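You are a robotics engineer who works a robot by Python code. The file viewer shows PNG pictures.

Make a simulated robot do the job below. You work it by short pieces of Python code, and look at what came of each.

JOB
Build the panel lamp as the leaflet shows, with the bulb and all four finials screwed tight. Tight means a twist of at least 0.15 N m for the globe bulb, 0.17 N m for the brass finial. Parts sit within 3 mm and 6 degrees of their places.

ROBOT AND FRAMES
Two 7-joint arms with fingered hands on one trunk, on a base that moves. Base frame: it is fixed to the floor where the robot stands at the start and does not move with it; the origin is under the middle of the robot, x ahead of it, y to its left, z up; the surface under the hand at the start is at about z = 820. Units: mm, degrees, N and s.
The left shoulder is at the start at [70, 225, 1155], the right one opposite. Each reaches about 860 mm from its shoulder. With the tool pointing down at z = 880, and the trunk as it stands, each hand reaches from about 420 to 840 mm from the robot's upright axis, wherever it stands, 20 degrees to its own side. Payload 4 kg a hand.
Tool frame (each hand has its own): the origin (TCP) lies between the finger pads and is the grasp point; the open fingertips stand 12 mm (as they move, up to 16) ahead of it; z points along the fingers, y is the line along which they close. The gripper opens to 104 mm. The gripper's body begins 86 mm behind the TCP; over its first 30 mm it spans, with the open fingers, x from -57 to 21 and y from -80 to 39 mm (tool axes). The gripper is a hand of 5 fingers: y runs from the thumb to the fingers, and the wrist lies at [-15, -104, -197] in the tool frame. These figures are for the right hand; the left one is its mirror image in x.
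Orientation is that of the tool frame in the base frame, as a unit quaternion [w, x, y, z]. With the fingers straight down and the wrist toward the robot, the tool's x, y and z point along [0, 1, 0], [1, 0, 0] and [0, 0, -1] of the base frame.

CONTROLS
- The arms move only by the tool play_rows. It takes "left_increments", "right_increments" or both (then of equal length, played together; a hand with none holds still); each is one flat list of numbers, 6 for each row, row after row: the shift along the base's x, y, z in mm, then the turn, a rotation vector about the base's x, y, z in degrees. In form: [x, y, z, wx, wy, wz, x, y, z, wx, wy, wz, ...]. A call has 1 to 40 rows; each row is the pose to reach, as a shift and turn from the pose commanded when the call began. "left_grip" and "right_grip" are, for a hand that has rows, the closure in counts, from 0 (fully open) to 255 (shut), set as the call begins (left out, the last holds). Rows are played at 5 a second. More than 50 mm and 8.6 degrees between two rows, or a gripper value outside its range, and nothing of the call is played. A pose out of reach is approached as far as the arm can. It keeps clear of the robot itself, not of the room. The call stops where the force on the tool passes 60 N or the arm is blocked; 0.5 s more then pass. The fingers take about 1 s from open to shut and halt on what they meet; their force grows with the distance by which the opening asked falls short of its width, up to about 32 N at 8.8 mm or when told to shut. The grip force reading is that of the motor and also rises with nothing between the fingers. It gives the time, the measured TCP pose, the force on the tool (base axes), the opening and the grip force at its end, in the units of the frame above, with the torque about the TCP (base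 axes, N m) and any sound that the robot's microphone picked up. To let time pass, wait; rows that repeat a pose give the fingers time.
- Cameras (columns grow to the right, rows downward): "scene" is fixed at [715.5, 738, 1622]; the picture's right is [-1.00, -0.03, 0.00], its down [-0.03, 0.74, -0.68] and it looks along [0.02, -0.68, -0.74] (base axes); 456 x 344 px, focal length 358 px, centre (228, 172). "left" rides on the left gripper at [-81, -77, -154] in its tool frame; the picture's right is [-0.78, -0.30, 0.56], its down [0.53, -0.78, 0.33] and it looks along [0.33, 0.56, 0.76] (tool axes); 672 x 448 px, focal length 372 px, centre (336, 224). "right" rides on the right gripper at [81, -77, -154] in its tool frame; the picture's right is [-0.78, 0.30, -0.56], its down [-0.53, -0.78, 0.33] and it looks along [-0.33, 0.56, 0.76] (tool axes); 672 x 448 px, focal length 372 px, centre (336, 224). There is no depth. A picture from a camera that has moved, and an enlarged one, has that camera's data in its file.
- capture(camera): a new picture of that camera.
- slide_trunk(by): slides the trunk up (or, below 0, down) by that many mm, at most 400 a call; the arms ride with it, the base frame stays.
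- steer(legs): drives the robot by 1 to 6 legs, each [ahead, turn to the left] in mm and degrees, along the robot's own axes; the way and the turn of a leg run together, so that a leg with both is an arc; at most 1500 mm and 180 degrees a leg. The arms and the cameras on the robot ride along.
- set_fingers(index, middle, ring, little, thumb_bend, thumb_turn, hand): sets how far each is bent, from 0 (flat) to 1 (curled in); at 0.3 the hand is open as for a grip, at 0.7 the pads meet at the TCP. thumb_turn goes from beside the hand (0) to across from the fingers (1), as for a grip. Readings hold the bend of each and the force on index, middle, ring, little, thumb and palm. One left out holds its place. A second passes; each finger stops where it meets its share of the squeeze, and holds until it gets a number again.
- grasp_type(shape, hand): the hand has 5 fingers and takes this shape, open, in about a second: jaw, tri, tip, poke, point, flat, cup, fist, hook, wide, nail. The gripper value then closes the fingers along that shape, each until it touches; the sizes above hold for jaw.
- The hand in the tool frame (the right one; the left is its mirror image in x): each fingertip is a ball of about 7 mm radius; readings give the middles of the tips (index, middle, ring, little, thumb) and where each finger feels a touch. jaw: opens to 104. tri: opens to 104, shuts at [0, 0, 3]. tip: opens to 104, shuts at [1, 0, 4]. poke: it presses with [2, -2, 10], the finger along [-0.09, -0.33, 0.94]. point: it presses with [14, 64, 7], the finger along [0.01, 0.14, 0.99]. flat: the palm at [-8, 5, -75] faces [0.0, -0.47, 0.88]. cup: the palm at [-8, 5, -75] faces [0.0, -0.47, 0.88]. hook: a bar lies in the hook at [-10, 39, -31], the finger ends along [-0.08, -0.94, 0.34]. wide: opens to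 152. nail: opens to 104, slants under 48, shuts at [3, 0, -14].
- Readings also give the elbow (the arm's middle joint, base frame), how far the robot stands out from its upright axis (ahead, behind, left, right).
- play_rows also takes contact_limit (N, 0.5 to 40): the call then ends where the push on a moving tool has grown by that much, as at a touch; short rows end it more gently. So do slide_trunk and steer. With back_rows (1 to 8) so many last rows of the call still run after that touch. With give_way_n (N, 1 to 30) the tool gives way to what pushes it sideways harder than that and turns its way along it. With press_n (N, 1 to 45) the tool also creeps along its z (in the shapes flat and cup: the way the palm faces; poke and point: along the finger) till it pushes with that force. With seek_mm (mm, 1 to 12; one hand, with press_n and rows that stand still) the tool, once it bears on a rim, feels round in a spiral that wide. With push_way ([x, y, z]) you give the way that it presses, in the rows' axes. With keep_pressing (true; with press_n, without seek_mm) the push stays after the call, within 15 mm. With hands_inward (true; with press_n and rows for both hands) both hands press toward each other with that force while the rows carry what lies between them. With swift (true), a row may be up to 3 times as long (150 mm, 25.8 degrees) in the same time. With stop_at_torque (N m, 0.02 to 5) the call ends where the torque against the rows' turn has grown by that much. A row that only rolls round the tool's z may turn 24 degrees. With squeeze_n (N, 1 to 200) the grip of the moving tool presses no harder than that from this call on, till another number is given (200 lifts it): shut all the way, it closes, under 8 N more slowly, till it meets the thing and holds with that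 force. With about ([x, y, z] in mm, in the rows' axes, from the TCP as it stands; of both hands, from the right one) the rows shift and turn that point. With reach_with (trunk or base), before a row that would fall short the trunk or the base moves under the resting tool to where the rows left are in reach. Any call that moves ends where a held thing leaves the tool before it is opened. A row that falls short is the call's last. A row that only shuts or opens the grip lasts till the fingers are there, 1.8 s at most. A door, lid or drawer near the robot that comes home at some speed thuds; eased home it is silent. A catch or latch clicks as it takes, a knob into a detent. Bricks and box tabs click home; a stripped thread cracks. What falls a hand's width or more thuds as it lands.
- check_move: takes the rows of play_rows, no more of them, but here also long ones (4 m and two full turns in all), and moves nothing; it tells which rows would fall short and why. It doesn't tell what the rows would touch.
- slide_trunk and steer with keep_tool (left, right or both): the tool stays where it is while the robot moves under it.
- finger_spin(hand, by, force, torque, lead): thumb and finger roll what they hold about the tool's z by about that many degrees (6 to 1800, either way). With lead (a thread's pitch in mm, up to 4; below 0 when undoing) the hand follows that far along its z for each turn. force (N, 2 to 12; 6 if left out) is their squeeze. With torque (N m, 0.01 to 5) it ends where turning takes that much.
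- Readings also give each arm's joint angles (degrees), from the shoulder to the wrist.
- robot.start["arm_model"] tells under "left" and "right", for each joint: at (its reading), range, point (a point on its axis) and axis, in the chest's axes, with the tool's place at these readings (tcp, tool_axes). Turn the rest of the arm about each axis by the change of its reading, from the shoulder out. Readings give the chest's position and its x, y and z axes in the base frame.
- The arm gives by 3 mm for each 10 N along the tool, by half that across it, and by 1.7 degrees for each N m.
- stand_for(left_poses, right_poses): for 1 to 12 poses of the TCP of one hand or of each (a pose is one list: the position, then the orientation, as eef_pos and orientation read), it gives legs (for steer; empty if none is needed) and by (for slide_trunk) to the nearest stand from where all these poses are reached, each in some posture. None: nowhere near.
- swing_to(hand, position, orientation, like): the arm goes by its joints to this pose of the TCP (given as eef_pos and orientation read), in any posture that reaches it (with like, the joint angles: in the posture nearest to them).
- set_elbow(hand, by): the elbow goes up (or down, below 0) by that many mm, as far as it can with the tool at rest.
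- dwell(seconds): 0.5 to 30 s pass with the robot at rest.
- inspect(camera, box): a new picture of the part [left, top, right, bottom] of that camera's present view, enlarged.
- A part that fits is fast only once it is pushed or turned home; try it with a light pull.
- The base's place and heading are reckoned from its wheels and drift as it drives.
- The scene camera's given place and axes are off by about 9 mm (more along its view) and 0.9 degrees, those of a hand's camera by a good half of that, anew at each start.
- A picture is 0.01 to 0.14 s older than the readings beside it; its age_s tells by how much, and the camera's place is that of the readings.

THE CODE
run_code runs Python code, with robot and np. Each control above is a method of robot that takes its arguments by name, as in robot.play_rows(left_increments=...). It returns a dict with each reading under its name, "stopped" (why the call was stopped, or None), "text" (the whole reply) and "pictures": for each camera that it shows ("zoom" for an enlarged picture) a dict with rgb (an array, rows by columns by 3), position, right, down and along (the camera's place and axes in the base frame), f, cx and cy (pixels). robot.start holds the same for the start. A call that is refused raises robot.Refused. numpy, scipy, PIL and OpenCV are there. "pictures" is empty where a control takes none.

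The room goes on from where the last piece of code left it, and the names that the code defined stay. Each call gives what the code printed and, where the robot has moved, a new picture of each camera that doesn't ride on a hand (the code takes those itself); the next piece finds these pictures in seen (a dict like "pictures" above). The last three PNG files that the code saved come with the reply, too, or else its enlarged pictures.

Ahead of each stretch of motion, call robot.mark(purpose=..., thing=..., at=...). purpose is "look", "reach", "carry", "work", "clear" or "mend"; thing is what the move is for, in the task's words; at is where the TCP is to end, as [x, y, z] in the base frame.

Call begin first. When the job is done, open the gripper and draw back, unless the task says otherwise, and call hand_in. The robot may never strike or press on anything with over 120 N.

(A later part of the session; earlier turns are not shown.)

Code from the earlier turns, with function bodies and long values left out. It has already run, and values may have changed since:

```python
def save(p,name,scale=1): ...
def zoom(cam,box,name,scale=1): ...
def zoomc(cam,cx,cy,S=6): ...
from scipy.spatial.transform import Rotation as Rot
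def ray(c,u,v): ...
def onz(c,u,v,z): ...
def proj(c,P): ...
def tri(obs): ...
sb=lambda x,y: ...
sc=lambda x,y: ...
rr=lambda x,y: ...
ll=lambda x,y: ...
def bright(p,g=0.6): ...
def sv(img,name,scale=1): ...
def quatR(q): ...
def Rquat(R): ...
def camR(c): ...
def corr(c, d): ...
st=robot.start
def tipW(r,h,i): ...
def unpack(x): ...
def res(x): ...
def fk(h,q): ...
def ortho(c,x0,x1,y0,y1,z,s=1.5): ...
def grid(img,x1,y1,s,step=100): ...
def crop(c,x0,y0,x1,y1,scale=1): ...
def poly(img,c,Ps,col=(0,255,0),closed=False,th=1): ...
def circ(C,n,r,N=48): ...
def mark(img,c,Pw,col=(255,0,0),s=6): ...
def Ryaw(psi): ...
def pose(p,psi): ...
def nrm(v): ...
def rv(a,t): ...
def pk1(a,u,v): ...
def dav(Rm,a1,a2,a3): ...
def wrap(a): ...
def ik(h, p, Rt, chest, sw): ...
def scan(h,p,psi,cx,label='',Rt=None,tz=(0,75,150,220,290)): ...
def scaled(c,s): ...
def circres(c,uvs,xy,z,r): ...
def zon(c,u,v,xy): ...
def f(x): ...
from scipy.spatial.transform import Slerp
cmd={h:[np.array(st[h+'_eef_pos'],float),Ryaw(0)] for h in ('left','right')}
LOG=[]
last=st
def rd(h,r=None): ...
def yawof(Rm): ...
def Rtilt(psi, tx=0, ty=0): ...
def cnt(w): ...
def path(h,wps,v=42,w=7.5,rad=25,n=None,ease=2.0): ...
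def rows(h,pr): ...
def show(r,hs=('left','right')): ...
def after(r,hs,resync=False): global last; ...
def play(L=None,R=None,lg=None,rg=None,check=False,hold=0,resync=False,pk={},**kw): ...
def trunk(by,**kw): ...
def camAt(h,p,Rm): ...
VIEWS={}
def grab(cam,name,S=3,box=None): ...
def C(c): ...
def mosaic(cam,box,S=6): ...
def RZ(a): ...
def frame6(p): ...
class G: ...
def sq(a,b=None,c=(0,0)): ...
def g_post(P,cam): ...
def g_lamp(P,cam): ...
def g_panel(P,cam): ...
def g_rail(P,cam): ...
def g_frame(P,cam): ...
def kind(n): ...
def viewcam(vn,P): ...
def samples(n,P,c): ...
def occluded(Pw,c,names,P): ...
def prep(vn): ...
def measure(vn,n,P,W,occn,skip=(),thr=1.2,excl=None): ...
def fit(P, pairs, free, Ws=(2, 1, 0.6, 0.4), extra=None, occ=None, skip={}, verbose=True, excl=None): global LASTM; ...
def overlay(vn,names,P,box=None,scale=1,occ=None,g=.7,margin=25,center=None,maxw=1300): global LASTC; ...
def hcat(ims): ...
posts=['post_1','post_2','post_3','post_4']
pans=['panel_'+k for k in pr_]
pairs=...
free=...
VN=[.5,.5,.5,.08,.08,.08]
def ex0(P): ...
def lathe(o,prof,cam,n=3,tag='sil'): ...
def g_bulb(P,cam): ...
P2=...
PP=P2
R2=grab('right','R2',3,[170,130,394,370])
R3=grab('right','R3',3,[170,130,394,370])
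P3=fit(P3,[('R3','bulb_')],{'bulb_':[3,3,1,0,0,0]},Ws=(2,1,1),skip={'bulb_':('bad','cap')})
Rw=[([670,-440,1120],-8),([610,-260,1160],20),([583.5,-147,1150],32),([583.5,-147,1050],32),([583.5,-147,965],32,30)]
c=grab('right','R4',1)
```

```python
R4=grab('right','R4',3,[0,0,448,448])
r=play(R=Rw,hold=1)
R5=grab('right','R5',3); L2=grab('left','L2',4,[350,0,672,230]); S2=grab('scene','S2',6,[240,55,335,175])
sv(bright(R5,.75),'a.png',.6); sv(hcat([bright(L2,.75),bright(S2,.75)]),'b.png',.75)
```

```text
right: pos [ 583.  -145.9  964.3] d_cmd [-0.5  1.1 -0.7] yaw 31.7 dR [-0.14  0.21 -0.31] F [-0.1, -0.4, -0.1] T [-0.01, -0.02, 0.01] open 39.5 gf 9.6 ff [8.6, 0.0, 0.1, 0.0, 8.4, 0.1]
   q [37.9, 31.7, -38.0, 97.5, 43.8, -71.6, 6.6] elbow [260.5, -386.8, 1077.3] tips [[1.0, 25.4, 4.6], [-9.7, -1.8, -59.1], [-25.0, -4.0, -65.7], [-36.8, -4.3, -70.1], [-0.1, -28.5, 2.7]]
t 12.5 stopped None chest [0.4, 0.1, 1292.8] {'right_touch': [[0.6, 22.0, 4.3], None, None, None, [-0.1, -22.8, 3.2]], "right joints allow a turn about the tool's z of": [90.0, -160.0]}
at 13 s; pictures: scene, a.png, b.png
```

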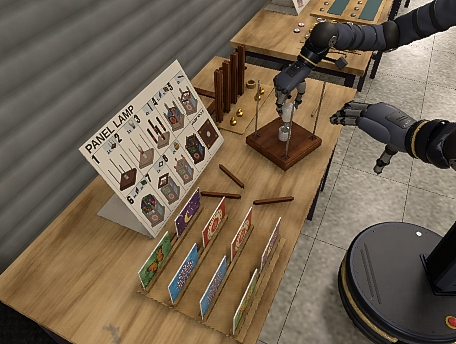

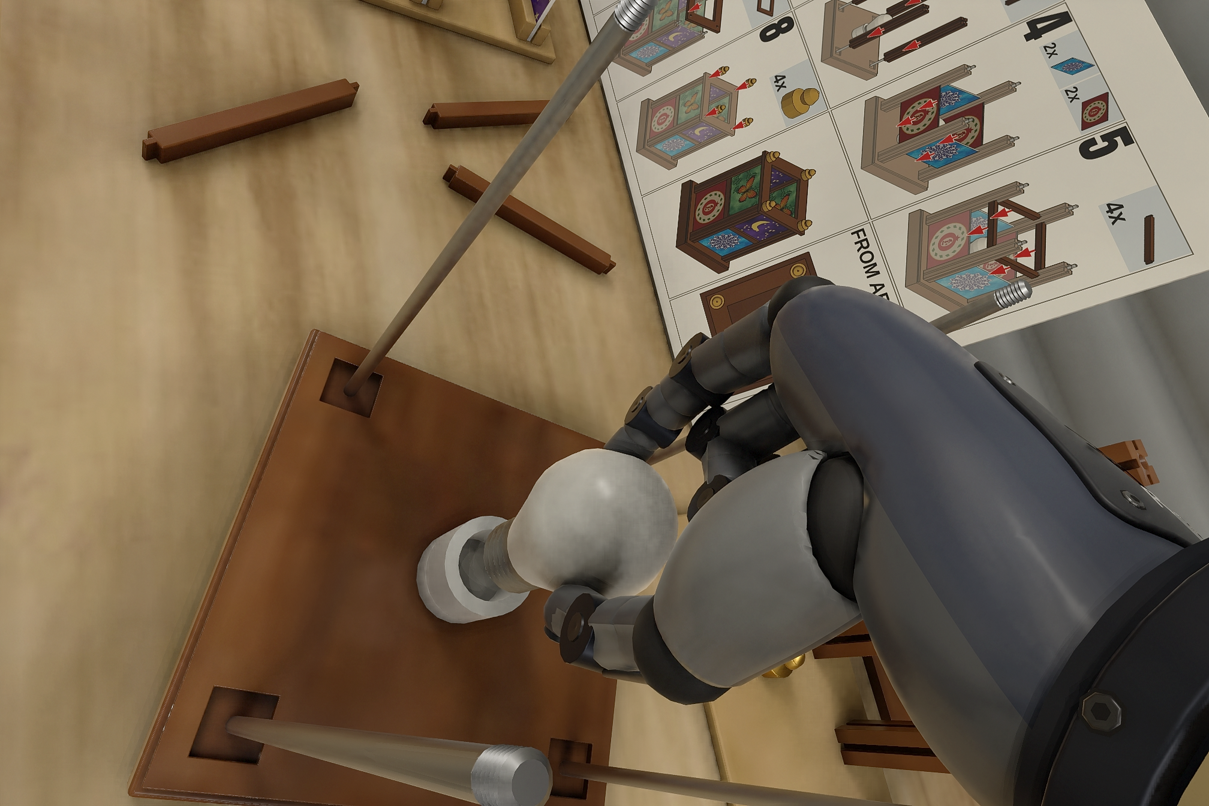

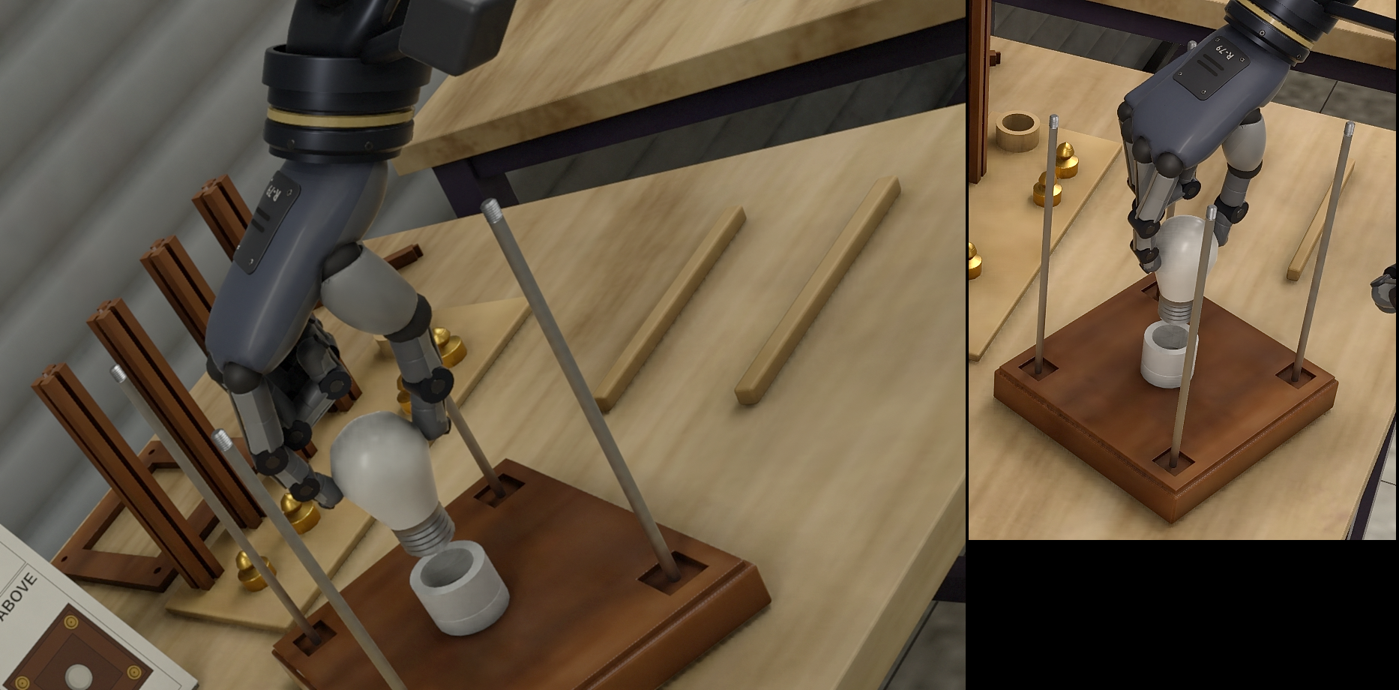

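```python
PP['frame']=np.array([158,100,8,3.5]); 
c=viewcam('R4',PP); hs=[onz(c,u*3,v*3,829) for u,v in ((152,50),(244,132),(172,203))]; print(hs)
PP['frame_']=np.array(list((hs[0]+hs[2])[:2]/2)+[821,-23,0,0])
print(onz(c,150*3,35*3,829),onz(c,152*3,66*3,829))
gp=pairs+[('R4',n) for n in posts[1:]]+[('R5','lamp_')]+[('L2',n) for n in ['lamp_']+posts[:3]]
for v in ('R4','R5','L2'): free['v_'+v]=(VN,[0]*6)
P1=fit(PP,gp,free,Ws=(2,1.2,.7,.5),extra=ex0,skip={n:('b',) for n in pans},verbose=False)
for k in ['cam_scene','cam_right','cam_left','post','lampd','lamp_','post_1','post_4','panel']+[k for k in P1 if k.startswith('v_')]: print(k,P1[k])
PP=P1
PP['bulb_']=np.array([583,-146.5,958.3,0,0,0.])
P2=fit(PP,[(v,'bulb_') for v in ('R5','S2','L2')],{'bulb_':[3,3,3,0,3,3],'bulbd':[0,0,.5,0,0]},Ws=(2,1,1),skip={'bulb_':('bad',)},occ=['lamp_'])
t,Rm=frame6(P2['bulb_']); print('cap bottom',t+Rm@[0,0,-56],'socket',P2['lamp_'][:2])
sv(hcat([overlay(v,['bulb_','lamp_'],P2,center=(P2['bulb_'][:3]-[0,0,35],60),maxw=480) for v in ('R5','S2','L2')]),'a.png')
```

```text
[array([ 972.3 , -330.97,  829.  ]), array([ 921.09, -449.14,  829.  ]), array([ 803.33, -398.95,  829.  ])]
[ 991.14 -323.35  829.  ] [ 951.37 -337.1   829.  ]
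cam_scene [-4.45 -1.13  2.93  0.67 -0.69 -0.11]
cam_right [ 0.04  1.48 -8.5   0.42 -0.13  0.24]
cam_left [ 0.98  2.15 -2.21  0.04  0.05 -0.13]
post [ 19.82   4.1    4.46 196.72   3.27]
lampd [130.12   2.74 208.95  21.01  18.99  13.53  32.3  165.  ]
lamp_ [ 583.07 -146.56  850.93   44.32   -0.      0.06]
post_1 [ 798.85 -254.17  827.3   -23.05   -0.01   -0.01]
post_4 [ 728.69 -419.95  827.33  -22.78    0.     -0.01]
panel [116.16  90.     2.94]
v_R0 [ 0.06  0.11  0.15  0.03 -0.   -0.01]
v_R1 [-0.78 -0.38  0.37 -0.06 -0.04  0.09]
v_L0 [-0.06 -0.08 -0.09 -0.   -0.02 -0.04]
v_L1 [ 0.16  0.26  0.18  0.02 -0.04  0.02]
v_R4 [ 0.43  0.43 -0.08  0.03  0.05 -0.07]
v_R5 [ 0.29 -0.12 -0.53  0.02 -0.01  0.  ]
v_L2 [-0.07 -0.12 -0.1  -0.01  0.06  0.02]
R5/bulb_ 36/45 0.15; S2/bulb_ 29/33 0.11; L2/bulb_ 38/42 0.19
  bulb_ [ 582.96 -146.35  959.92    0.     -0.16    0.79] +- [0.08 0.09 0.11 0.21 0.2 ]
  bulbd [ 22.52  58.    12.87 -35.    13.21] +- [0.08]
cap bottom [ 582.18 -146.51  903.93] socket [ 583.07 -146.56]
at 13 s; pictures: a.png
```

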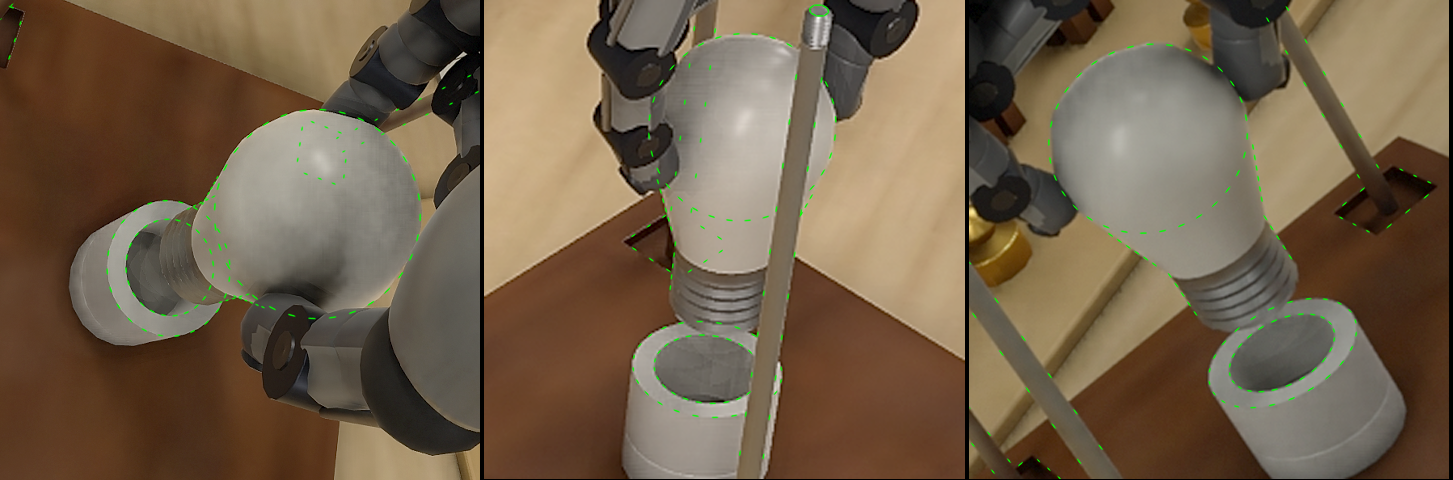

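```python
p0=cmd['right'][0]
r=play(R=[(p0+[0.55,-0.1,-14],None,6),(p0+[0.55,-0.1,-36],None,1.8)],contact_limit=2.5,pk=dict(ease=1))
L3=grab('left','L3',6,[430,100,542,215]); sv(bright(L3,.75),'a.png')
```

```text
right: pos [ 584.  -146.6  937.5] d_cmd [0. 0. 0.] yaw 31.7 dR [-0.04  0.16 -0.31] F [-1.3, -0.4, 0.9] T [0.01, -0.03, 0.01] open 39.8 gf 8.7 ff [8.7, 0.0, 0.0, 0.0, 9.3, 0.0]
   q [35.9, 31.1, -38.8, 95.1, 42.5, -68.0, 5.4] elbow [249.4, -383.2, 1068.7] tips [[0.7, 24.7, 4.1], [-9.7, -1.8, -59.1], [-25.0, -4.0, -65.7], [-36.8, -4.3, -70.1], [0.3, -29.0, 2.5]]
t 15.6 stopped stopped in row 13 (right hand): the force on the tool changed by as much as was asked; the commanded pose now lies on the row's line, as far along as the tool got chest [0.1, 0.0, 1292.8] {'right_touch': [[0.0, 20.2, 3.8], None, None, None, [0.1, -23.0, 3.3]], "right joints allow a turn about the tool's z of": [110.0, -130.0], 'stopped in row 13 (right hand)': "the force on the tool changed by as much as was asked; the commanded pose now lies on the row's line, as far along as the tool got"}
at 16 s; pictures: scene, a.png
```

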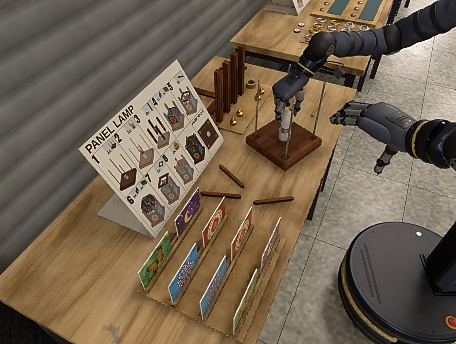

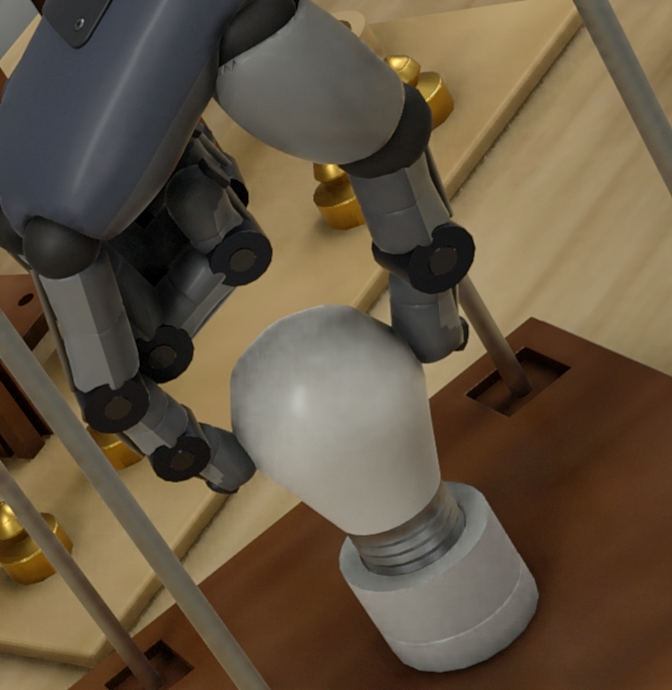

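```python
def bulbfit(vs,z):
    PP['bulb_']=np.array([583,-146.5,z,0,0,0.])
    Pq=dict(PP)
    for v in vs:
        if VIEWS[v]['cam']=='left': Pq['v_'+v]=PP['v_L2']
    return fit(Pq,[(v,'bulb_') for v in vs],{'bulb_':[3,3,5,0,3,3]},Ws=(3,2,1,1),skip={'bulb_':('bad','cap')},occ=['lamp_'])
PP['bulbd']=P2['bulbd']
S3=grab('scene','S3',6,[250,95,326,152])
P3=bulbfit(['L3','S3'],933)
robot.mark(purpose='work',thing='globe bulb',at=[583.2,-146.6,926])
r=play(R=[(cmd['right'][0]+[-0.6,0,-0.7],None,3)],hold=1,pk=dict(ease=.3))
r=robot.finger_spin(hand='right',by=360,force=7,torque=0.2,lead=3.5); after(r,['right'],True)
L4=grab('left','L4',6,[430,100,542,215]); S4=grab('scene','S4',6,[250,95,326,152]); sv(bright(L4,.75),'a.png')
P3=bulbfit(['L4','S4'],930)
```

```text
L3/bulb_ 29/32 0.17; S3/bulb_ 21/27 0.15
  bulb_ [ 583.31 -147.26  932.8     0.      1.56    0.36] +- [0.1  0.25 0.18 1.13 0.54]
right: pos [ 583.6 -146.5  937.4] d_cmd [0.2 0.1 0.6] yaw 31.7 dR [-0.04  0.16 -0.31] F [1.1, -0.1, 2.0] T [0.0, -0.04, 0.02] open 39.8 gf 8.9 ff [9.5, 0.0, 0.0, 0.0, 8.8, 0.0]
   q [35.7, 31.2, -38.8, 95.3, 42.4, -67.9, 5.5] elbow [248.7, -383.2, 1067.7] tips [[-0.4, 25.7, 3.5], [-9.7, -1.8, -59.1], [-25.0, -4.0, -65.7], [-36.8, -4.3, -70.1], [0.3, -29.0, 2.5]]
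t 16.1 stopped None chest [0.3, 0.1, 1292.8] {'right_touch': [[0.0, 21.2, 3.4], None, None, None, [-0.2, -22.5, 3.0]], "right joints allow a turn about the tool's z of": [110.0, -130.0]}
right: pos [ 583.  -147.2  932. ] d_cmd [0. 0. 0.] yaw 31.7 dR [-0.14  0.21 -0.31] F [-1.1, -0.9, 0.1] T [-0.01, 0.0, -0.03] open 44.7 gf 0.2 ff [0.1, 0.0, 0.0, 0.1, 0.0, 0.0]
   q [35.4, 31.0, -38.9, 94.9, 42.2, -67.5, 5.3] elbow [249.1, -383.2, 1064.4] tips [[8.7, 29.0, 3.8], [-9.2, -3.0, -50.6], [-24.6, -5.6, -58.4], [-36.8, -6.3, -64.1], [-8.1, -31.0, 3.3]]
t 36.6 stopped None chest [0.3, 0.1, 1292.8] {'fingers rolled': 359.0, 'strokes': 10}
L4/bulb_ 33/33 0.11; S4/bulb_ 16/27 0.18
  bulb_ [ 583.25 -146.82  928.19    0.      0.54    0.27] +- [0.11 0.23 0.18 1.1  0.53]
at 37 s; pictures: scene, a.png
```

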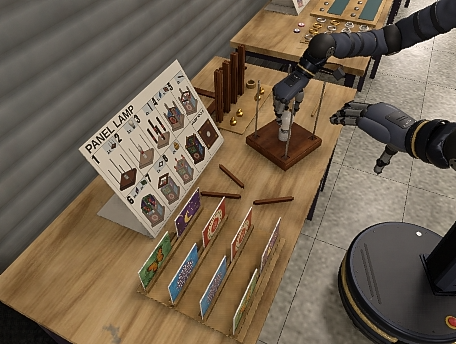

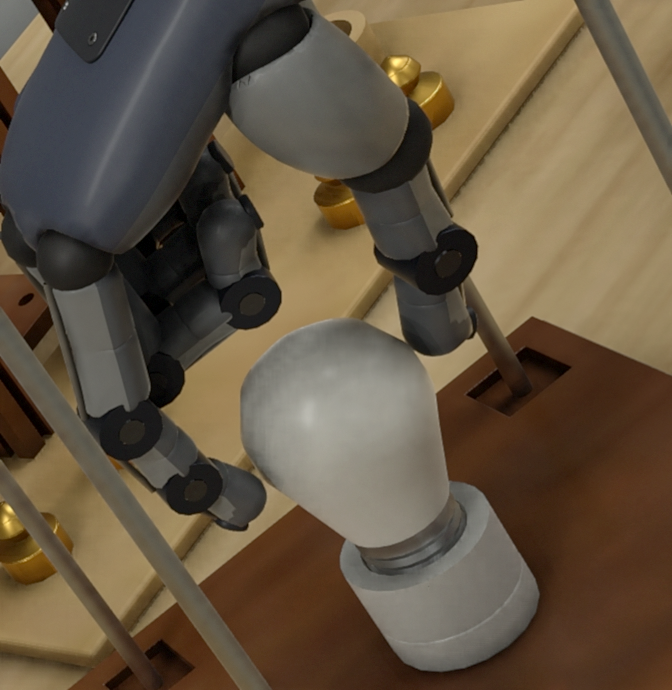

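```python
r=robot.finger_spin(hand='right',by=1000,force=8,torque=0.2,lead=3.6); after(r,['right'],True); print(r['text'][-600:])
L5=grab('left','L5',4,[350,0,672,230]); S5=grab('scene','S5',6,[240,55,335,175]); sv(hcat([bright(L5,.75),bright(S5,.75)]),'b.png',.75)
P3=bulbfit(['L5','S5'],922)
P4=fit(PP,[('S5','lamp_')],{'lamp_':[3,3,0,3,0,0]},Ws=(3,1.5,.7))
```

```text
right: pos [ 584.7 -145.9  927.8] d_cmd [0. 0. 0.] yaw 9.7 dR [0. 0. 0.] F [-1.1, -0.2, -0.1] T [0.0, 0.01, 0.02] open 50.6 gf 0.0 ff [0.0, 0.0, 0.0, 0.1, 0.0, 0.0]
   q [32.0, 26.1, -37.6, 98.4, 22.4, -75.0, 29.5] elbow [243.0, -360.4, 1048.8] tips [[0.3, 31.9, 3.7], [-7.9, -3.8, -46.5], [-25.7, -7.3, -55.5], [-35.9, -8.3, -61.7], [0.6, -33.1, 2.9]]
t 81.1 stopped the twist at the wrist rose to the torque asked for chest [0.3, 0.1, 1292.8] {'left_mean force': [-0.03, 0.02, 0.17], 'right_mean force': [-0.12, -0.33, -0.13], 'fingers rolled': 510.0, 'strokes': 15}
inger forces: [0.0, 0.0, 0.0, 0.1, 0.0, 0.0]
right_fingertips: [[0.3, 31.9, 3.7], [-7.9, -3.8, -46.5], [-25.7, -7.3, -55.5], [-35.9, -8.3, -61.7], [0.6, -33.1, 2.9]]
right_joint angles: [32.0, 26.1, -37.6, 98.4, 22.4, -75.0, 29.5]
right_elbow: [243.0, -360.4, 1048.8]
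trunk travel left (down, up): [-789.0, 151.0]
robot x, y, heading: [-0.8, 5.1, 0.0]
stands out: [637.0, 270.0, 557.0, 438.0]
chest position: [0.3, 0.1, 1292.8]
chest axes: [[1.0, 0.0, -0.0002], [0.0, 1.0, -0.0001], [0.0002, 0.0001, 1.0]]
fingers rolled: 510.0
strokes: 15
stopped: the twist at the wrist rose to the torque asked for
L5/bulb_ 32/33 0.12; S5/bulb_ 25/27 0.27
  bulb_ [ 583.17 -146.57  922.33    0.      0.01    0.29] +- [0.09 0.21 0.18 1.06 0.55]
S5/lamp_ 177/244 0.06
  lamp_ [ 583.08 -146.51  850.93   44.32   -0.      0.06] +- [0.04 0.06 0.03]
at 81 s; pictures: scene, b.png
```

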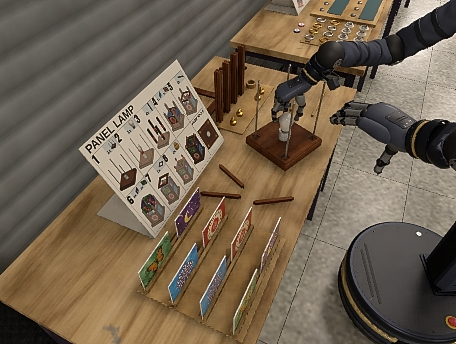

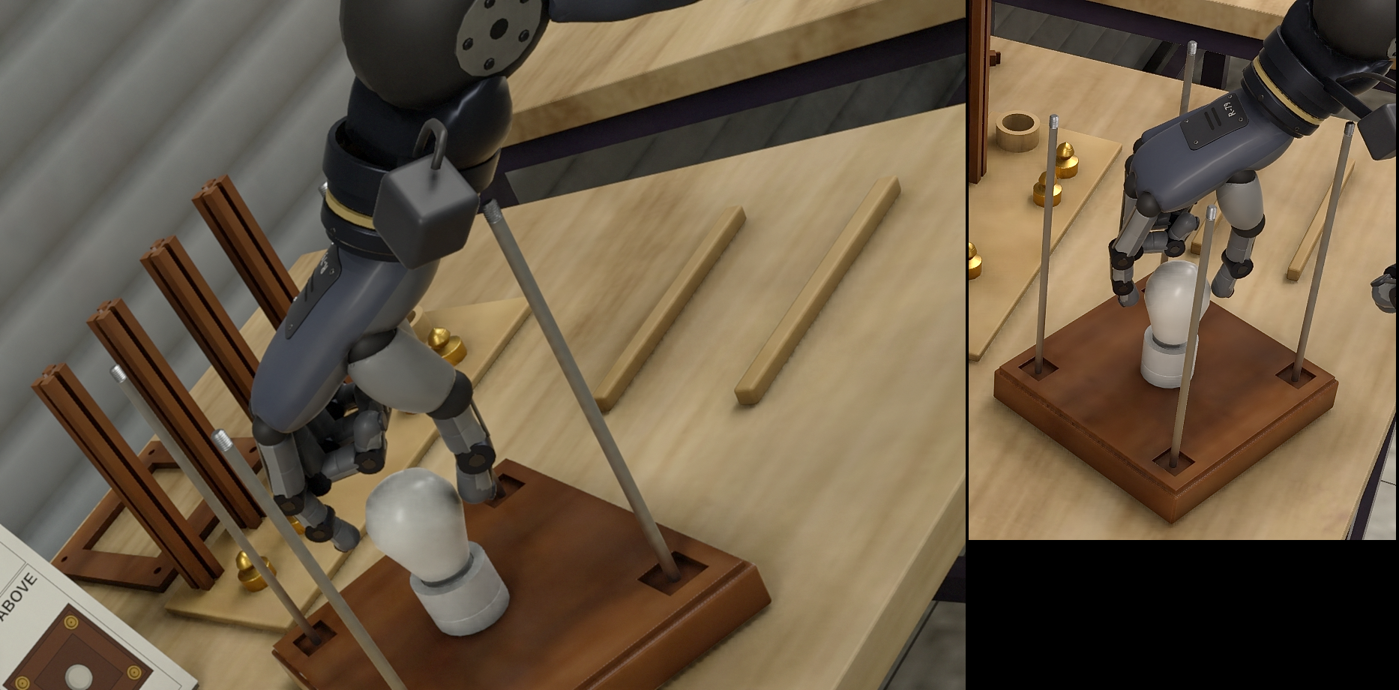

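```python
def after(r,hs,resync=False,prs=None):
    global last
    last=r; LOG.append({k:v for k,v in r.items() if k!='pictures'})
    for h in hs:
        p,Rm=rd(h,r)
        if resync: cmd[h]=[p,Rm if np.degrees(Rot.from_matrix(Rm@cmd[h][1].T).magnitude())>0.6 else cmd[h][1]]
        elif r['stopped'] and prs:
            Pd,Rs=prs[h]; best=None
            for i in range(len(Pd)-1):
                sl=Slerp([0,1],Rot.from_matrix(Rs[i:i+2]))
                for t in np.linspace(0,1,21):
                    q=Pd[i]+t*(Pd[i+1]-Pd[i]);Rq=sl(t).as_matrix(); e=np.linalg.norm(q-p)**2+(2*np.degrees(Rot.from_matrix(Rq@Rm.T).magnitude()))**2
                    if best is None or e<best[0]: best=(e,q,Rq)
            cmd[h]=[best[1],best[2]]
    show(r,hs); return r
def show(r,hs=('left','right')):
    for h in hs:
        p,Rm=rd(h,r)
        print(f"{h}: pos {p} d_cmd {p-cmd[h][0]} yaw {yawof(Rm):.1f} dR {np.degrees(Rot.from_matrix(Rm@cmd[h][1].T).as_rotvec())} F {r[h+'_contact_force']} mean {r.get(h+'_mean force')} T {r[h+'_wrist_torque']} open {r[h+'_opening']} ff {r[h+'_finger forces']}")
        print('   q',r[h+'_joint angles'],'elbow',r[h+'_elbow'],('touch '+str(r[h+'_touch'])) if h+'_touch' in r else '')
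    ex={k:v for k,v in r.items() if k not in st and 'mean force' not in k and '_touch' not in k and 'joints allow' not in k and not k.startswith('stopped')}
    print('t',r.get('t'),'stopped',r['stopped'],'chest z',r.get('chest position')[2],ex or '')
def play(L=None,R=None,lg=None,rg=None,check=False,hold=0,resync=False,pk={},**kw):
    prs={}
    for h,wp in (('left',L),('right',R)):
        if wp is not None: prs[h]=path(h,wp,**pk)
    if len(prs)==2:
        N=max(len(p[0]) for p in prs.values())
        prs={h:path(h,wp,n=N,**pk) for h,wp in (('left',L),('right',R))}
    args={}
    for h,pr in prs.items():
        rw=rows(h,pr); args[h+'_increments']=rw+rw[-6:]*hold
    if check:
        r=robot.check_move(**args); print(len(rw)//6,'rows:',[l for l in r['text'].split('\n') if 'fingertips' not in l]); return 'every row is in reach' in r['text']
    if lg is not None: args['left_grip']=lg
    if rg is not None: args['right_grip']=rg
    r=robot.play_rows(**args,**kw)
    full={h:(np.concatenate([[cmd[h][0]],pr[0]]),np.concatenate([[cmd[h][1]],pr[1]])) for h,pr in prs.items()}
    for h,pr in prs.items(): cmd[h]=[pr[0][-1].copy(),pr[1][-1].copy()]
    return after(r,list(prs),resync,full)
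def stay(h,n=3,grip=None,**kw):
    a={h+'_increments':[0.]*6*n}
    if grip is not None: a[h+'_grip']=grip
    r=robot.play_rows(**a,**kw); return after(r,[h],'press_n' in kw)
robot.mark(purpose='work',thing='globe bulb',at=[583.2,-146.6,926.5])
r=play(R=[([583.2,-146.6,926.8],46)],rg=cnt(56),hold=1)
r=stay('right',3,255,squeeze_n=12)
```

```text
right: pos [ 582.1 -147.2  927.8] d_cmd [-1.1 -0.6  1. ] yaw 46.0 dR [-0.04 -0.11 -0.05] F [-0.1, 1.1, 0.2] mean None T [0.0, 0.03, 0.04] open 54.7 ff [0.0, 0.1, 0.0, 0.1, 0.0, 0.0]
   q [37.9, 32.3, -40.2, 89.9, 55.0, -65.1, -13.4] elbow [256.1, -392.9, 1078.7] 
t 82.8 stopped None chest z 1292.8 
right: pos [ 582.2 -147.1  927.7] d_cmd [-1.  -0.5  0.9] yaw 46.0 dR [-0.19 -0.17 -0.05] F [0.5, -0.3, -0.7] mean [0.49, 0.2, -0.06] T [0.03, 0.0, 0.02] open 39.3 ff [11.3, 0.1, 0.0, 0.1, 10.6, 0.1]
   q [37.8, 32.3, -40.2, 89.9, 54.9, -65.0, -13.2] elbow [257.0, -388.8, 1078.3] touch [[-0.9, 21.7, 3.6], None, None, None, [0.0, -21.7, 3.5]]
t 84.3 stopped None chest z 1292.8
at 84 s; pictures: scene
```

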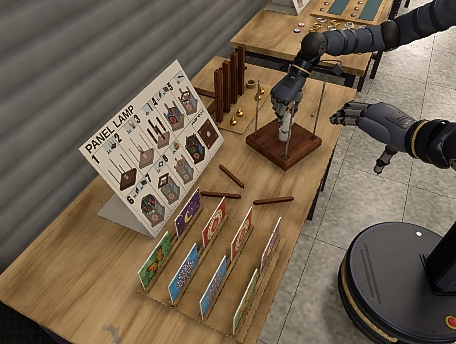

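```python
r=play(R=[(cmd['right'][0],24)],pk=dict(w=1.5,ease=.5),stop_at_torque=0.2)
print(r['right_fingertips'], r['text'][-300:])
```

```text
right: pos [ 584.  -146.6  927.5] d_cmd [ 0.8 -0.   0.7] yaw 38.2 dR [-0.15 -0.05  0.01] F [1.6, -0.3, 0.4] mean None T [-0.01, 0.03, 0.24] open 38.3 ff [11.6, 0.0, 0.1, 0.1, 12.2, 0.0]
   q [36.2, 31.9, -39.6, 92.7, 47.9, -65.5, -3.0] elbow [251.4, -387.6, 1068.5] touch [[-0.3, 22.5, 3.9], None, None, None, [-0.6, -22.0, 2.8]]
t 86.6 stopped stopped in row 7 (right hand): the torque grew by the amount asked; the commanded pose is now the measured one chest z 1292.8 
[[0.2, 26.0, 3.8], [-7.8, -2.7, -58.7], [-25.0, -3.2, -65.5], [-37.0, -6.2, -71.5], [-2.2, -26.7, 3.1]] ot x, y, heading: [-0.8, 5.1, 0.0]
stands out: [639.0, 270.0, 557.0, 469.0]
chest position: [0.8, -0.1, 1292.8]
chest axes: [[1.0, 0.0, -0.0006], [0.0, 1.0, 0.0001], [0.0006, -0.0001, 1.0]]
stopped in row 7 (right hand): the torque grew by the amount asked; the commanded pose is now the measured one
at 87 s; pictures: scene
```

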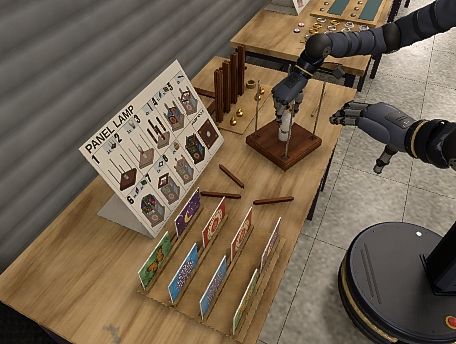

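```python
robot.mark(purpose='clear',thing='globe bulb',at=[583,-147,1100])
r=stay('right',2,cnt(60))
robot.mark(purpose='reach',thing='post',at=[728.7,-420,1013])
p0=cmd['right'][0]
Rw=[(p0+[0,0,40],36,30),([583,-147,1110],34),([680,-340,1120],-5),([728.7,-420,1100],-22.9),([728.7,-420,1062],-22.9)]
if play(R=Rw,check=True):
    r=play(R=Rw)
    r=robot.grasp_type(shape='tri',hand='right'); after(r,['right']); print(r['right_fingertips'])
    R6=grab('right','R6',3,[0,0,448,448]); sv(bright(R6,.75),'a.png',.6)
    P3=fit(PP,[('R6',n) for n in posts],{'v_R6':(VN,[0]*6)},Ws=(2,1,.5))
```

```text
right: pos [ 583.5 -146.1  927.5] d_cmd [0.3 0.5 0.7] yaw 37.8 dR [-0.2  -0.16 -0.4 ] F [0.5, 1.2, -0.6] mean [0.57, -0.1, 0.19] T [0.04, 0.02, -0.02] open 59.9 ff [0.0, 0.0, 0.1, 0.0, 0.0, 0.0]
   q [36.1, 31.8, -39.7, 92.8, 47.5, -65.5, -2.4] elbow [248.5, -388.5, 1071.2] 
t 88.3 stopped None chest z 1292.8 
16 rows: ['every row is in reach']
right: pos [ 728.3 -419.5 1063.1] d_cmd [-0.4  0.5  1.1] yaw -23.3 dR [-0.32  0.06 -0.36] F [0.8, 0.0, 0.0] mean None T [0.0, -0.02, 0.0] open 60.0 ff [0.0, 0.1, 0.1, 0.0, 0.0, 0.0]
   q [61.8, 33.2, -30.8, 57.4, 28.3, -75.0, 26.7] elbow [326.6, -397.7, 1175.1] 
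t 92.0 stopped None chest z 1292.8 
right: pos [ 727.9 -419.8 1063.1] d_cmd [-0.8  0.2  1.1] yaw -23.3 dR [-0.32  0.06 -0.36] F [0.4, 0.1, 0.1] mean None T [0.0, 0.03, 0.02] open 102.0 ff [0.0, 0.0, 0.0, 0.1, 0.1, 0.0]
   q [61.8, 33.3, -30.8, 57.5, 28.3, -75.1, 26.7] elbow [325.1, -396.7, 1173.3] 
t 92.9 stopped None chest z 1292.8 
[[7.9, 57.6, 2.7], [-7.4, 55.2, 4.1], [-25.1, -7.1, -54.8], [-36.6, -8.3, -61.8], [0.5, -58.9, 1.4]]
R6/post_1 65/68 0.04; R6/post_2 153/158 0.06; R6/post_3 154/158 0.05; R6/post_4 154/158 0.06
  v_R6 [ 0.01 -0.35 -0.42  0.08 -0.05 -0.04] +- [0.05 0.06 0.07 0.01 0.01 0.01]
at 93 s; pictures: scene, a.png
```

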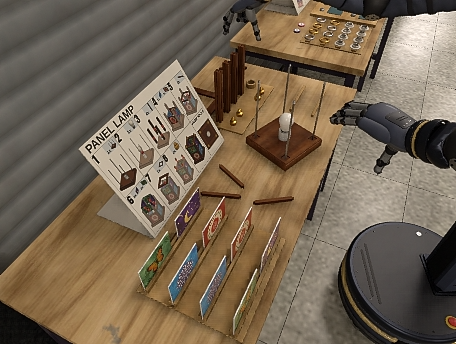

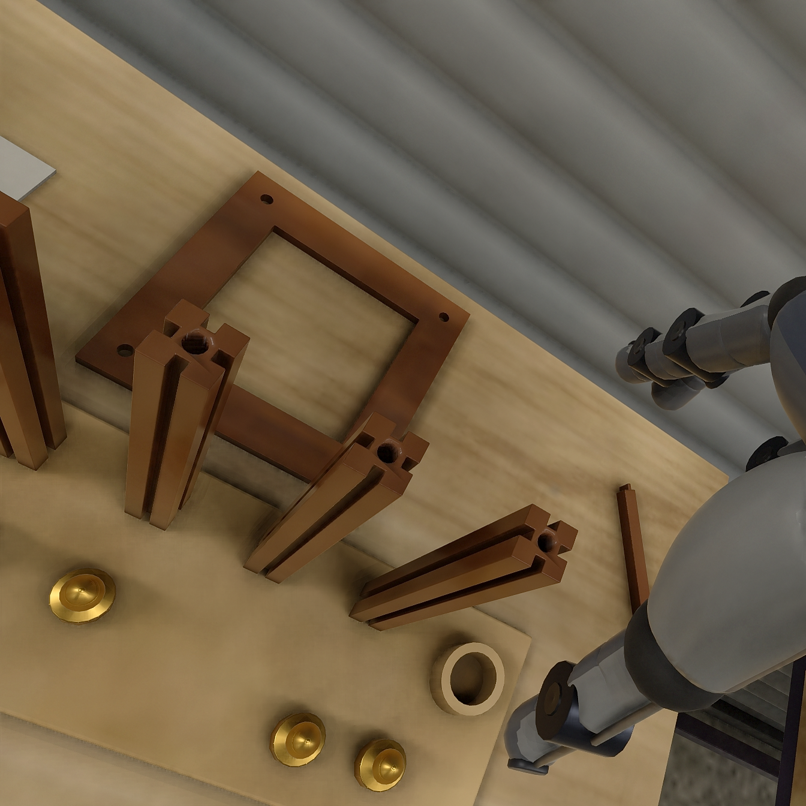

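```python
PP['v_R6']=P3['v_R6']
for vn,c in VIEWS.items():
    if 'tcp' in c:
        p,Rm=c['tcp']; print(vn,Rm.T@(c['position']-p), np.degrees(Rot.from_matrix(Rm.T@camR(c)).as_rotvec()), 'cmd',c['cmd'][1].T@(c['position']-c['cmd'][0]),np.degrees(Rot.from_matrix(c['cmd'][1].T@camR(c)).as_rotvec()))
r=play(R=[([729.0,-420.1,1013],-22.7,25)],rg=cnt(36),hold=1); print(r['right_fingertips'])
R7=grab('right','R7',3,[0,110,448,448]); sv(bright(R7,.75),'a.png',.8)
P3=fit(PP,[('R7',n) for n in posts[1:]],{'v_R7':(VN,[0]*6)},Ws=(2,1,.5))
```

```text
R1 [  83.01  -77.18 -154.04] [-38.55  38.57 143.43] cmd [  82.07  -78.52 -153.2 ] [-38.61  38.45 143.36]
L1 [ -80.65  -78.56 -155.46] [ -38.42  -38.47 -143.61] cmd [ -80.92  -77.96 -154.19] [ -38.8   -38.73 -143.7 ]
R2 [  81.48  -77.08 -155.44] [-38.44  38.31 143.65] cmd [  81.99  -77.67 -152.6 ] [-38.5   38.2  143.57]
R3 [  81.38  -75.91 -152.74] [-38.55  38.32 143.52] cmd [  80.96  -76.87 -152.4 ] [-38.61  38.21 143.45]
R4 [  83.62  -77.02 -154.12] [-38.54  38.53 143.61] cmd [  83.35  -76.48 -151.4 ] [-38.48  38.32 143.59]
R5 [  80.91  -78.11 -152.87] [-38.55  38.74 143.59] cmd [  82.56  -76.83 -152.5 ] [-38.63  38.35 143.92]
L2 [ -82.23  -78.27 -153.55] [ -39.08  -38.46 -143.53] cmd [ -80.46  -77.86 -152.6 ] [ -38.83  -38.71 -143.84]
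L3 [ -81.76  -78.28 -153.86] [ -38.87  -38.48 -143.51] cmd [ -80.76  -77.84 -152.82] [ -38.83  -38.71 -143.83]
L4 [ -81.76  -78.28 -153.86] [ -38.87  -38.49 -143.51] cmd [ -80.59  -77.79 -152.68] [ -38.83  -38.71 -143.83]
L5 [ -81.81  -78.24 -153.73] [ -38.87  -38.48 -143.52] cmd [ -80.59  -77.79 -152.68] [ -38.83  -38.71 -143.83]
R6 [  81.75  -77.88 -152.64] [-38.7   38.6  143.84] cmd [  82.95  -78.35 -153.2 ] [-39.29  38.51 144.  ]
right: pos [ 728.  -420.  1012.4] d_cmd [-1.   0.1 -0.6] yaw -23.3 dR [-0.32  0.06 -0.56] F [0.4, -0.1, -0.3] mean None T [0.02, -0.02, -0.01] open 36.4 ff [0.1, 0.1, 0.1, 0.0, 0.1, 0.0]
   q [57.8, 32.3, -30.8, 54.9, 27.2, -69.3, 27.3] elbow [318.1, -394.8, 1154.3] 
t 94.5 stopped None chest z 1292.8 
[[8.5, 25.2, 3.5], [-9.9, 25.1, 4.7], [-24.9, -7.0, -56.3], [-36.6, -8.3, -61.8], [0.1, -24.6, 2.8]]
R7/post_2 156/158 0.04; R7/post_3 153/158 0.06; R7/post_4 151/158 0.06
  v_R7 [-0.75 -0.41  0.46  0.07  0.03  0.11] +- [0.05 0.05 0.06 0.02 0.01 0.02]
at 94 s; pictures: scene, a.png
```

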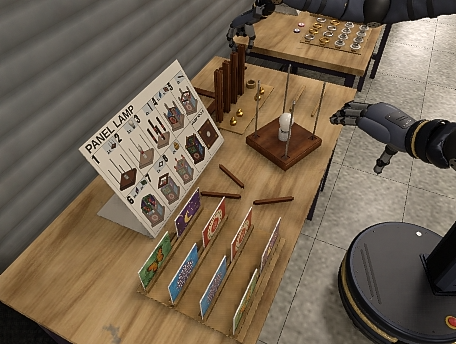

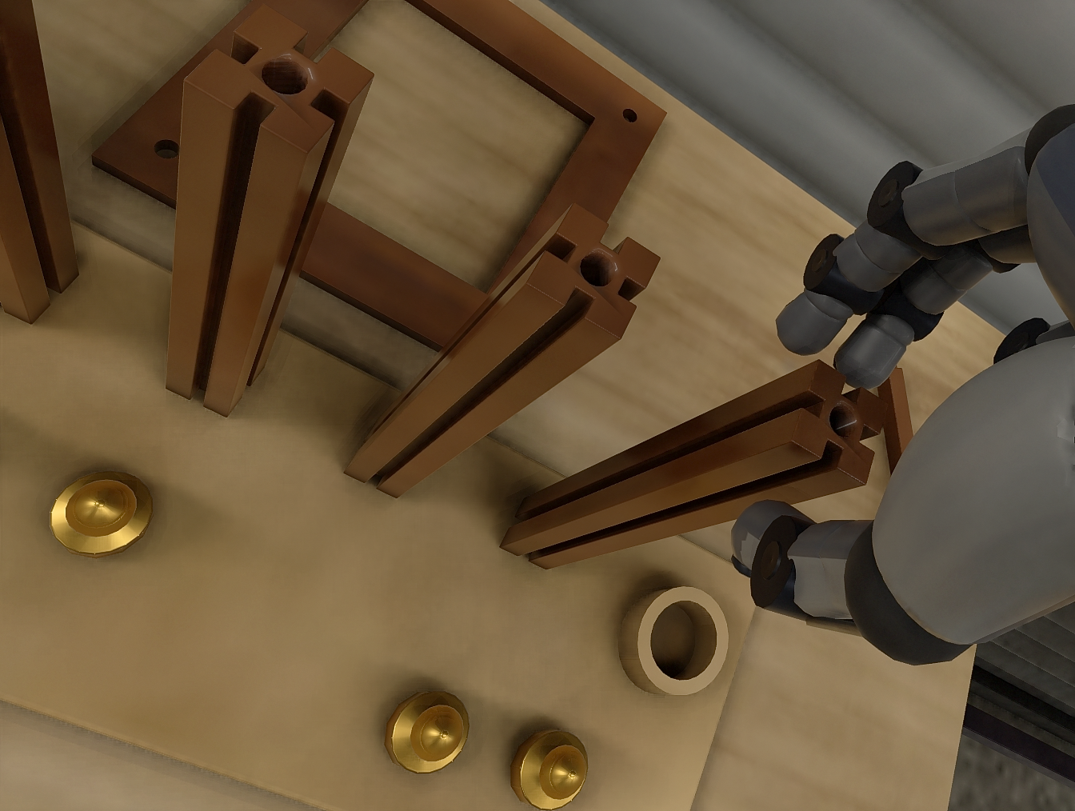

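```python
PP['v_R7']=P3['v_R7']
HE={}
def handeye():
    for h in ('left','right'):
        ts=[];Rs=[]
        for vn,c in VIEWS.items():
            if c['cam']==h and 'tcp' in c and 'v_'+vn in PP and c.get('use',True):
                p,Rm=c['tcp'];cc=viewcam(vn,PP);ts.append(Rm.T@(cc['position']-p));Rs.append(Rm.T@camR(cc))
        HE[h]=(np.mean(ts,0),Rot.from_matrix(Rs).mean().as_matrix()); print(h,len(ts),HE[h][0],np.std(ts,0),np.degrees((Rot.from_matrix(Rs)*Rot.from_matrix(HE[h][1]).inv()).as_rotvec()).std(0))
def tcpof(vn,P=None):
    cc=viewcam(vn,P or PP);t,Rc=HE[cc['cam']];Rm=camR(cc)@Rc.T;return cc['position']-Rm@t,Rm
handeye()
p,Rm=tcpof('R7'); print(p,yawof(Rm))
top=PP['post_4'][:3]+[0,0,PP['post'][3]]; print('post top in tool',Rm.T@(top-p))
```

```text
left 2 [ -81.78  -81.65 -154.85] [0.85 0.25 0.73] [0.03 0.18 0.08]
right 5 [  84.4   -83.31 -159.76] [0.94 0.51 0.54] [0.06 0.04 0.11]
[ 728.22 -420.42 1013.17] -23.376950492178846
post top in tool [  0.55   0.26 -10.89]
at 94 s; pictures: none, as the robot has not moved
```

```python
d=Rm@np.array([1.0,0.26,0])
r=play(R=[(cmd['right'][0]+d,-22.3,5)],rg=255,squeeze_n=7,hold=5,pk=dict(ease=.3)); print(r['right_fingertips'])
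R8=grab('right','R8',3,[0,110,448,448]); sv(bright(R8,.75),'a.png',.8)
P3=fit(PP,[('R8',n) for n in posts[1:3]],{'v_R8':(VN,[0]*6)},Ws=(2,1,.5))
P3=fit(P3,[('R8','post_4')],{'post_4':[2,2,.1,3,1,1]},Ws=(2,1,.5))
```

```text
right: pos [ 729.2 -418.8 1014.8] d_cmd [-0.44  0.49  1.8 ] yaw -23.0 dR [-0.22  0.13 -0.7 ] F [-0.6, -0.1, -0.2] mean [0.14, -0.19, 0.13] T [-0.01, 0.01, -0.01] open 14.1 ff [3.1, 2.7, 0.0, 0.0, 7.0, 0.1]
   q [57.9, 32.2, -30.8, 54.8, 27.4, -69.2, 26.8] elbow [318.1, -394.8, 1154.3] touch [[8.9, 8.0, 3.5], [-7.2, 7.6, 3.1], None, None, [0.4, -8.5, 1.5]]
t 96.2 stopped None chest z 1292.8 
[[8.6, 12.6, 4.4], [-7.9, 14.4, 2.4], [-24.8, -7.2, -61.1], [-35.8, -8.7, -67.4], [0.1, -13.9, 2.6]]
R8/post_2 155/158 0.04; R8/post_3 152/158 0.07
  v_R8 [-0.72 -0.11 -0.63  0.11 -0.03  0.02] +- [0.07 0.07 0.1  0.03 0.02 0.03]
R8/post_4 146/158 0.06
  post_4 [ 728.34 -420.14  827.31  -22.28   -0.2    -0.2 ] +- [0.05 0.07 0.1  0.2  0.03 0.02]
at 96 s; pictures: scene, a.png
```

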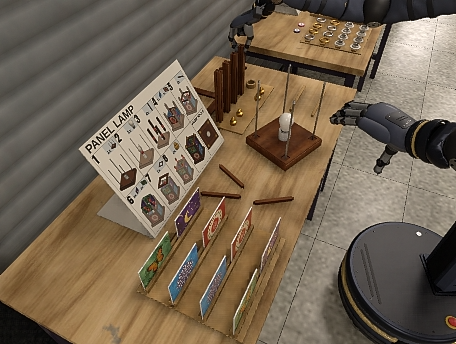

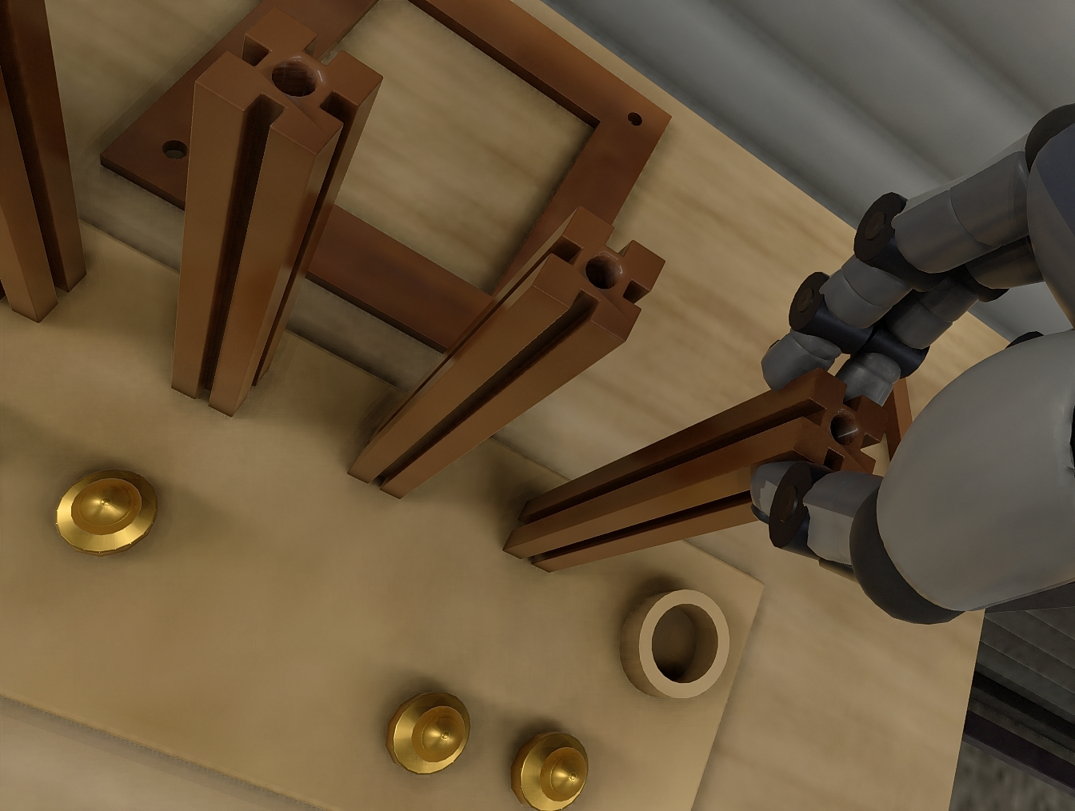

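```python
def rodxy(P=None):
    P=P or PP;t,Rm=frame6(P['lamp_']);a=P['lampd'][0]/2;h=P['lampd'][2]
    return {k:t+Rm@[x*a,y*a,h] for k,(x,y) in dict(far=(1,-1),left=(1,1),near=(-1,1),right=(-1,-1)).items()}
print(rodxy())
T=rodxy()['right']
robot.mark(purpose='carry',thing='post',at=[float(T[0]),float(T[1]),1033])
p0=cmd['right'][0]
Rw=[(p0+[0,0,50],None,30),([680,-385,1190],-5),([T[0]+15,T[1]-30,1285],38),([T[0],T[1],1285],44.3,25),([T[0],T[1],1262],44.3,15)]
if play(R=Rw,check=True):
    r=play(R=Rw,squeeze_n=10,hold=2)
    c=grab('right','R9',3,[0,100,448,448]); L6=grab('left','L6',3,[336,0,672,230]); S6=grab('scene','S6',6,[250,0,326,170])
    sv(bright(c,.75),'a.png',.7); sv(hcat([bright(L6,.75),bright(S6,.75)]),'b.png',.9)
```

```text
{'far': array([ 675.31, -147.65, 1059.77]), 'left': array([ 584.4 ,  -54.56, 1059.87]), 'near': array([ 491.3 , -145.47, 1059.98]), 'right': array([ 582.21, -238.57, 1059.88])}
16 rows: ['every row is in reach']
right: pos [ 581.1 -239.2 1263. ] d_cmd [-1.11 -0.63  1.  ] yaw 43.7 dR [-0.21  0.09 -0.56] F [-0.6, 0.5, -0.5] mean [-0.28, -0.01, -0.61] T [0.04, 0.01, 0.01] open 13.6 ff [3.4, 2.7, 0.0, 0.1, 12.3, 0.0]
   q [74.4, 39.2, -30.8, 88.4, 76.1, -100.8, -6.8] elbow [329.6, -427.8, 1238.6] touch [[9.3, 7.9, 3.5], [-9.3, 7.6, 3.9], None, None, [0.2, -9.0, 0.0]]
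t 100.0 stopped None chest z 1291.8
at 100 s; pictures: scene, a.png, b.png
```

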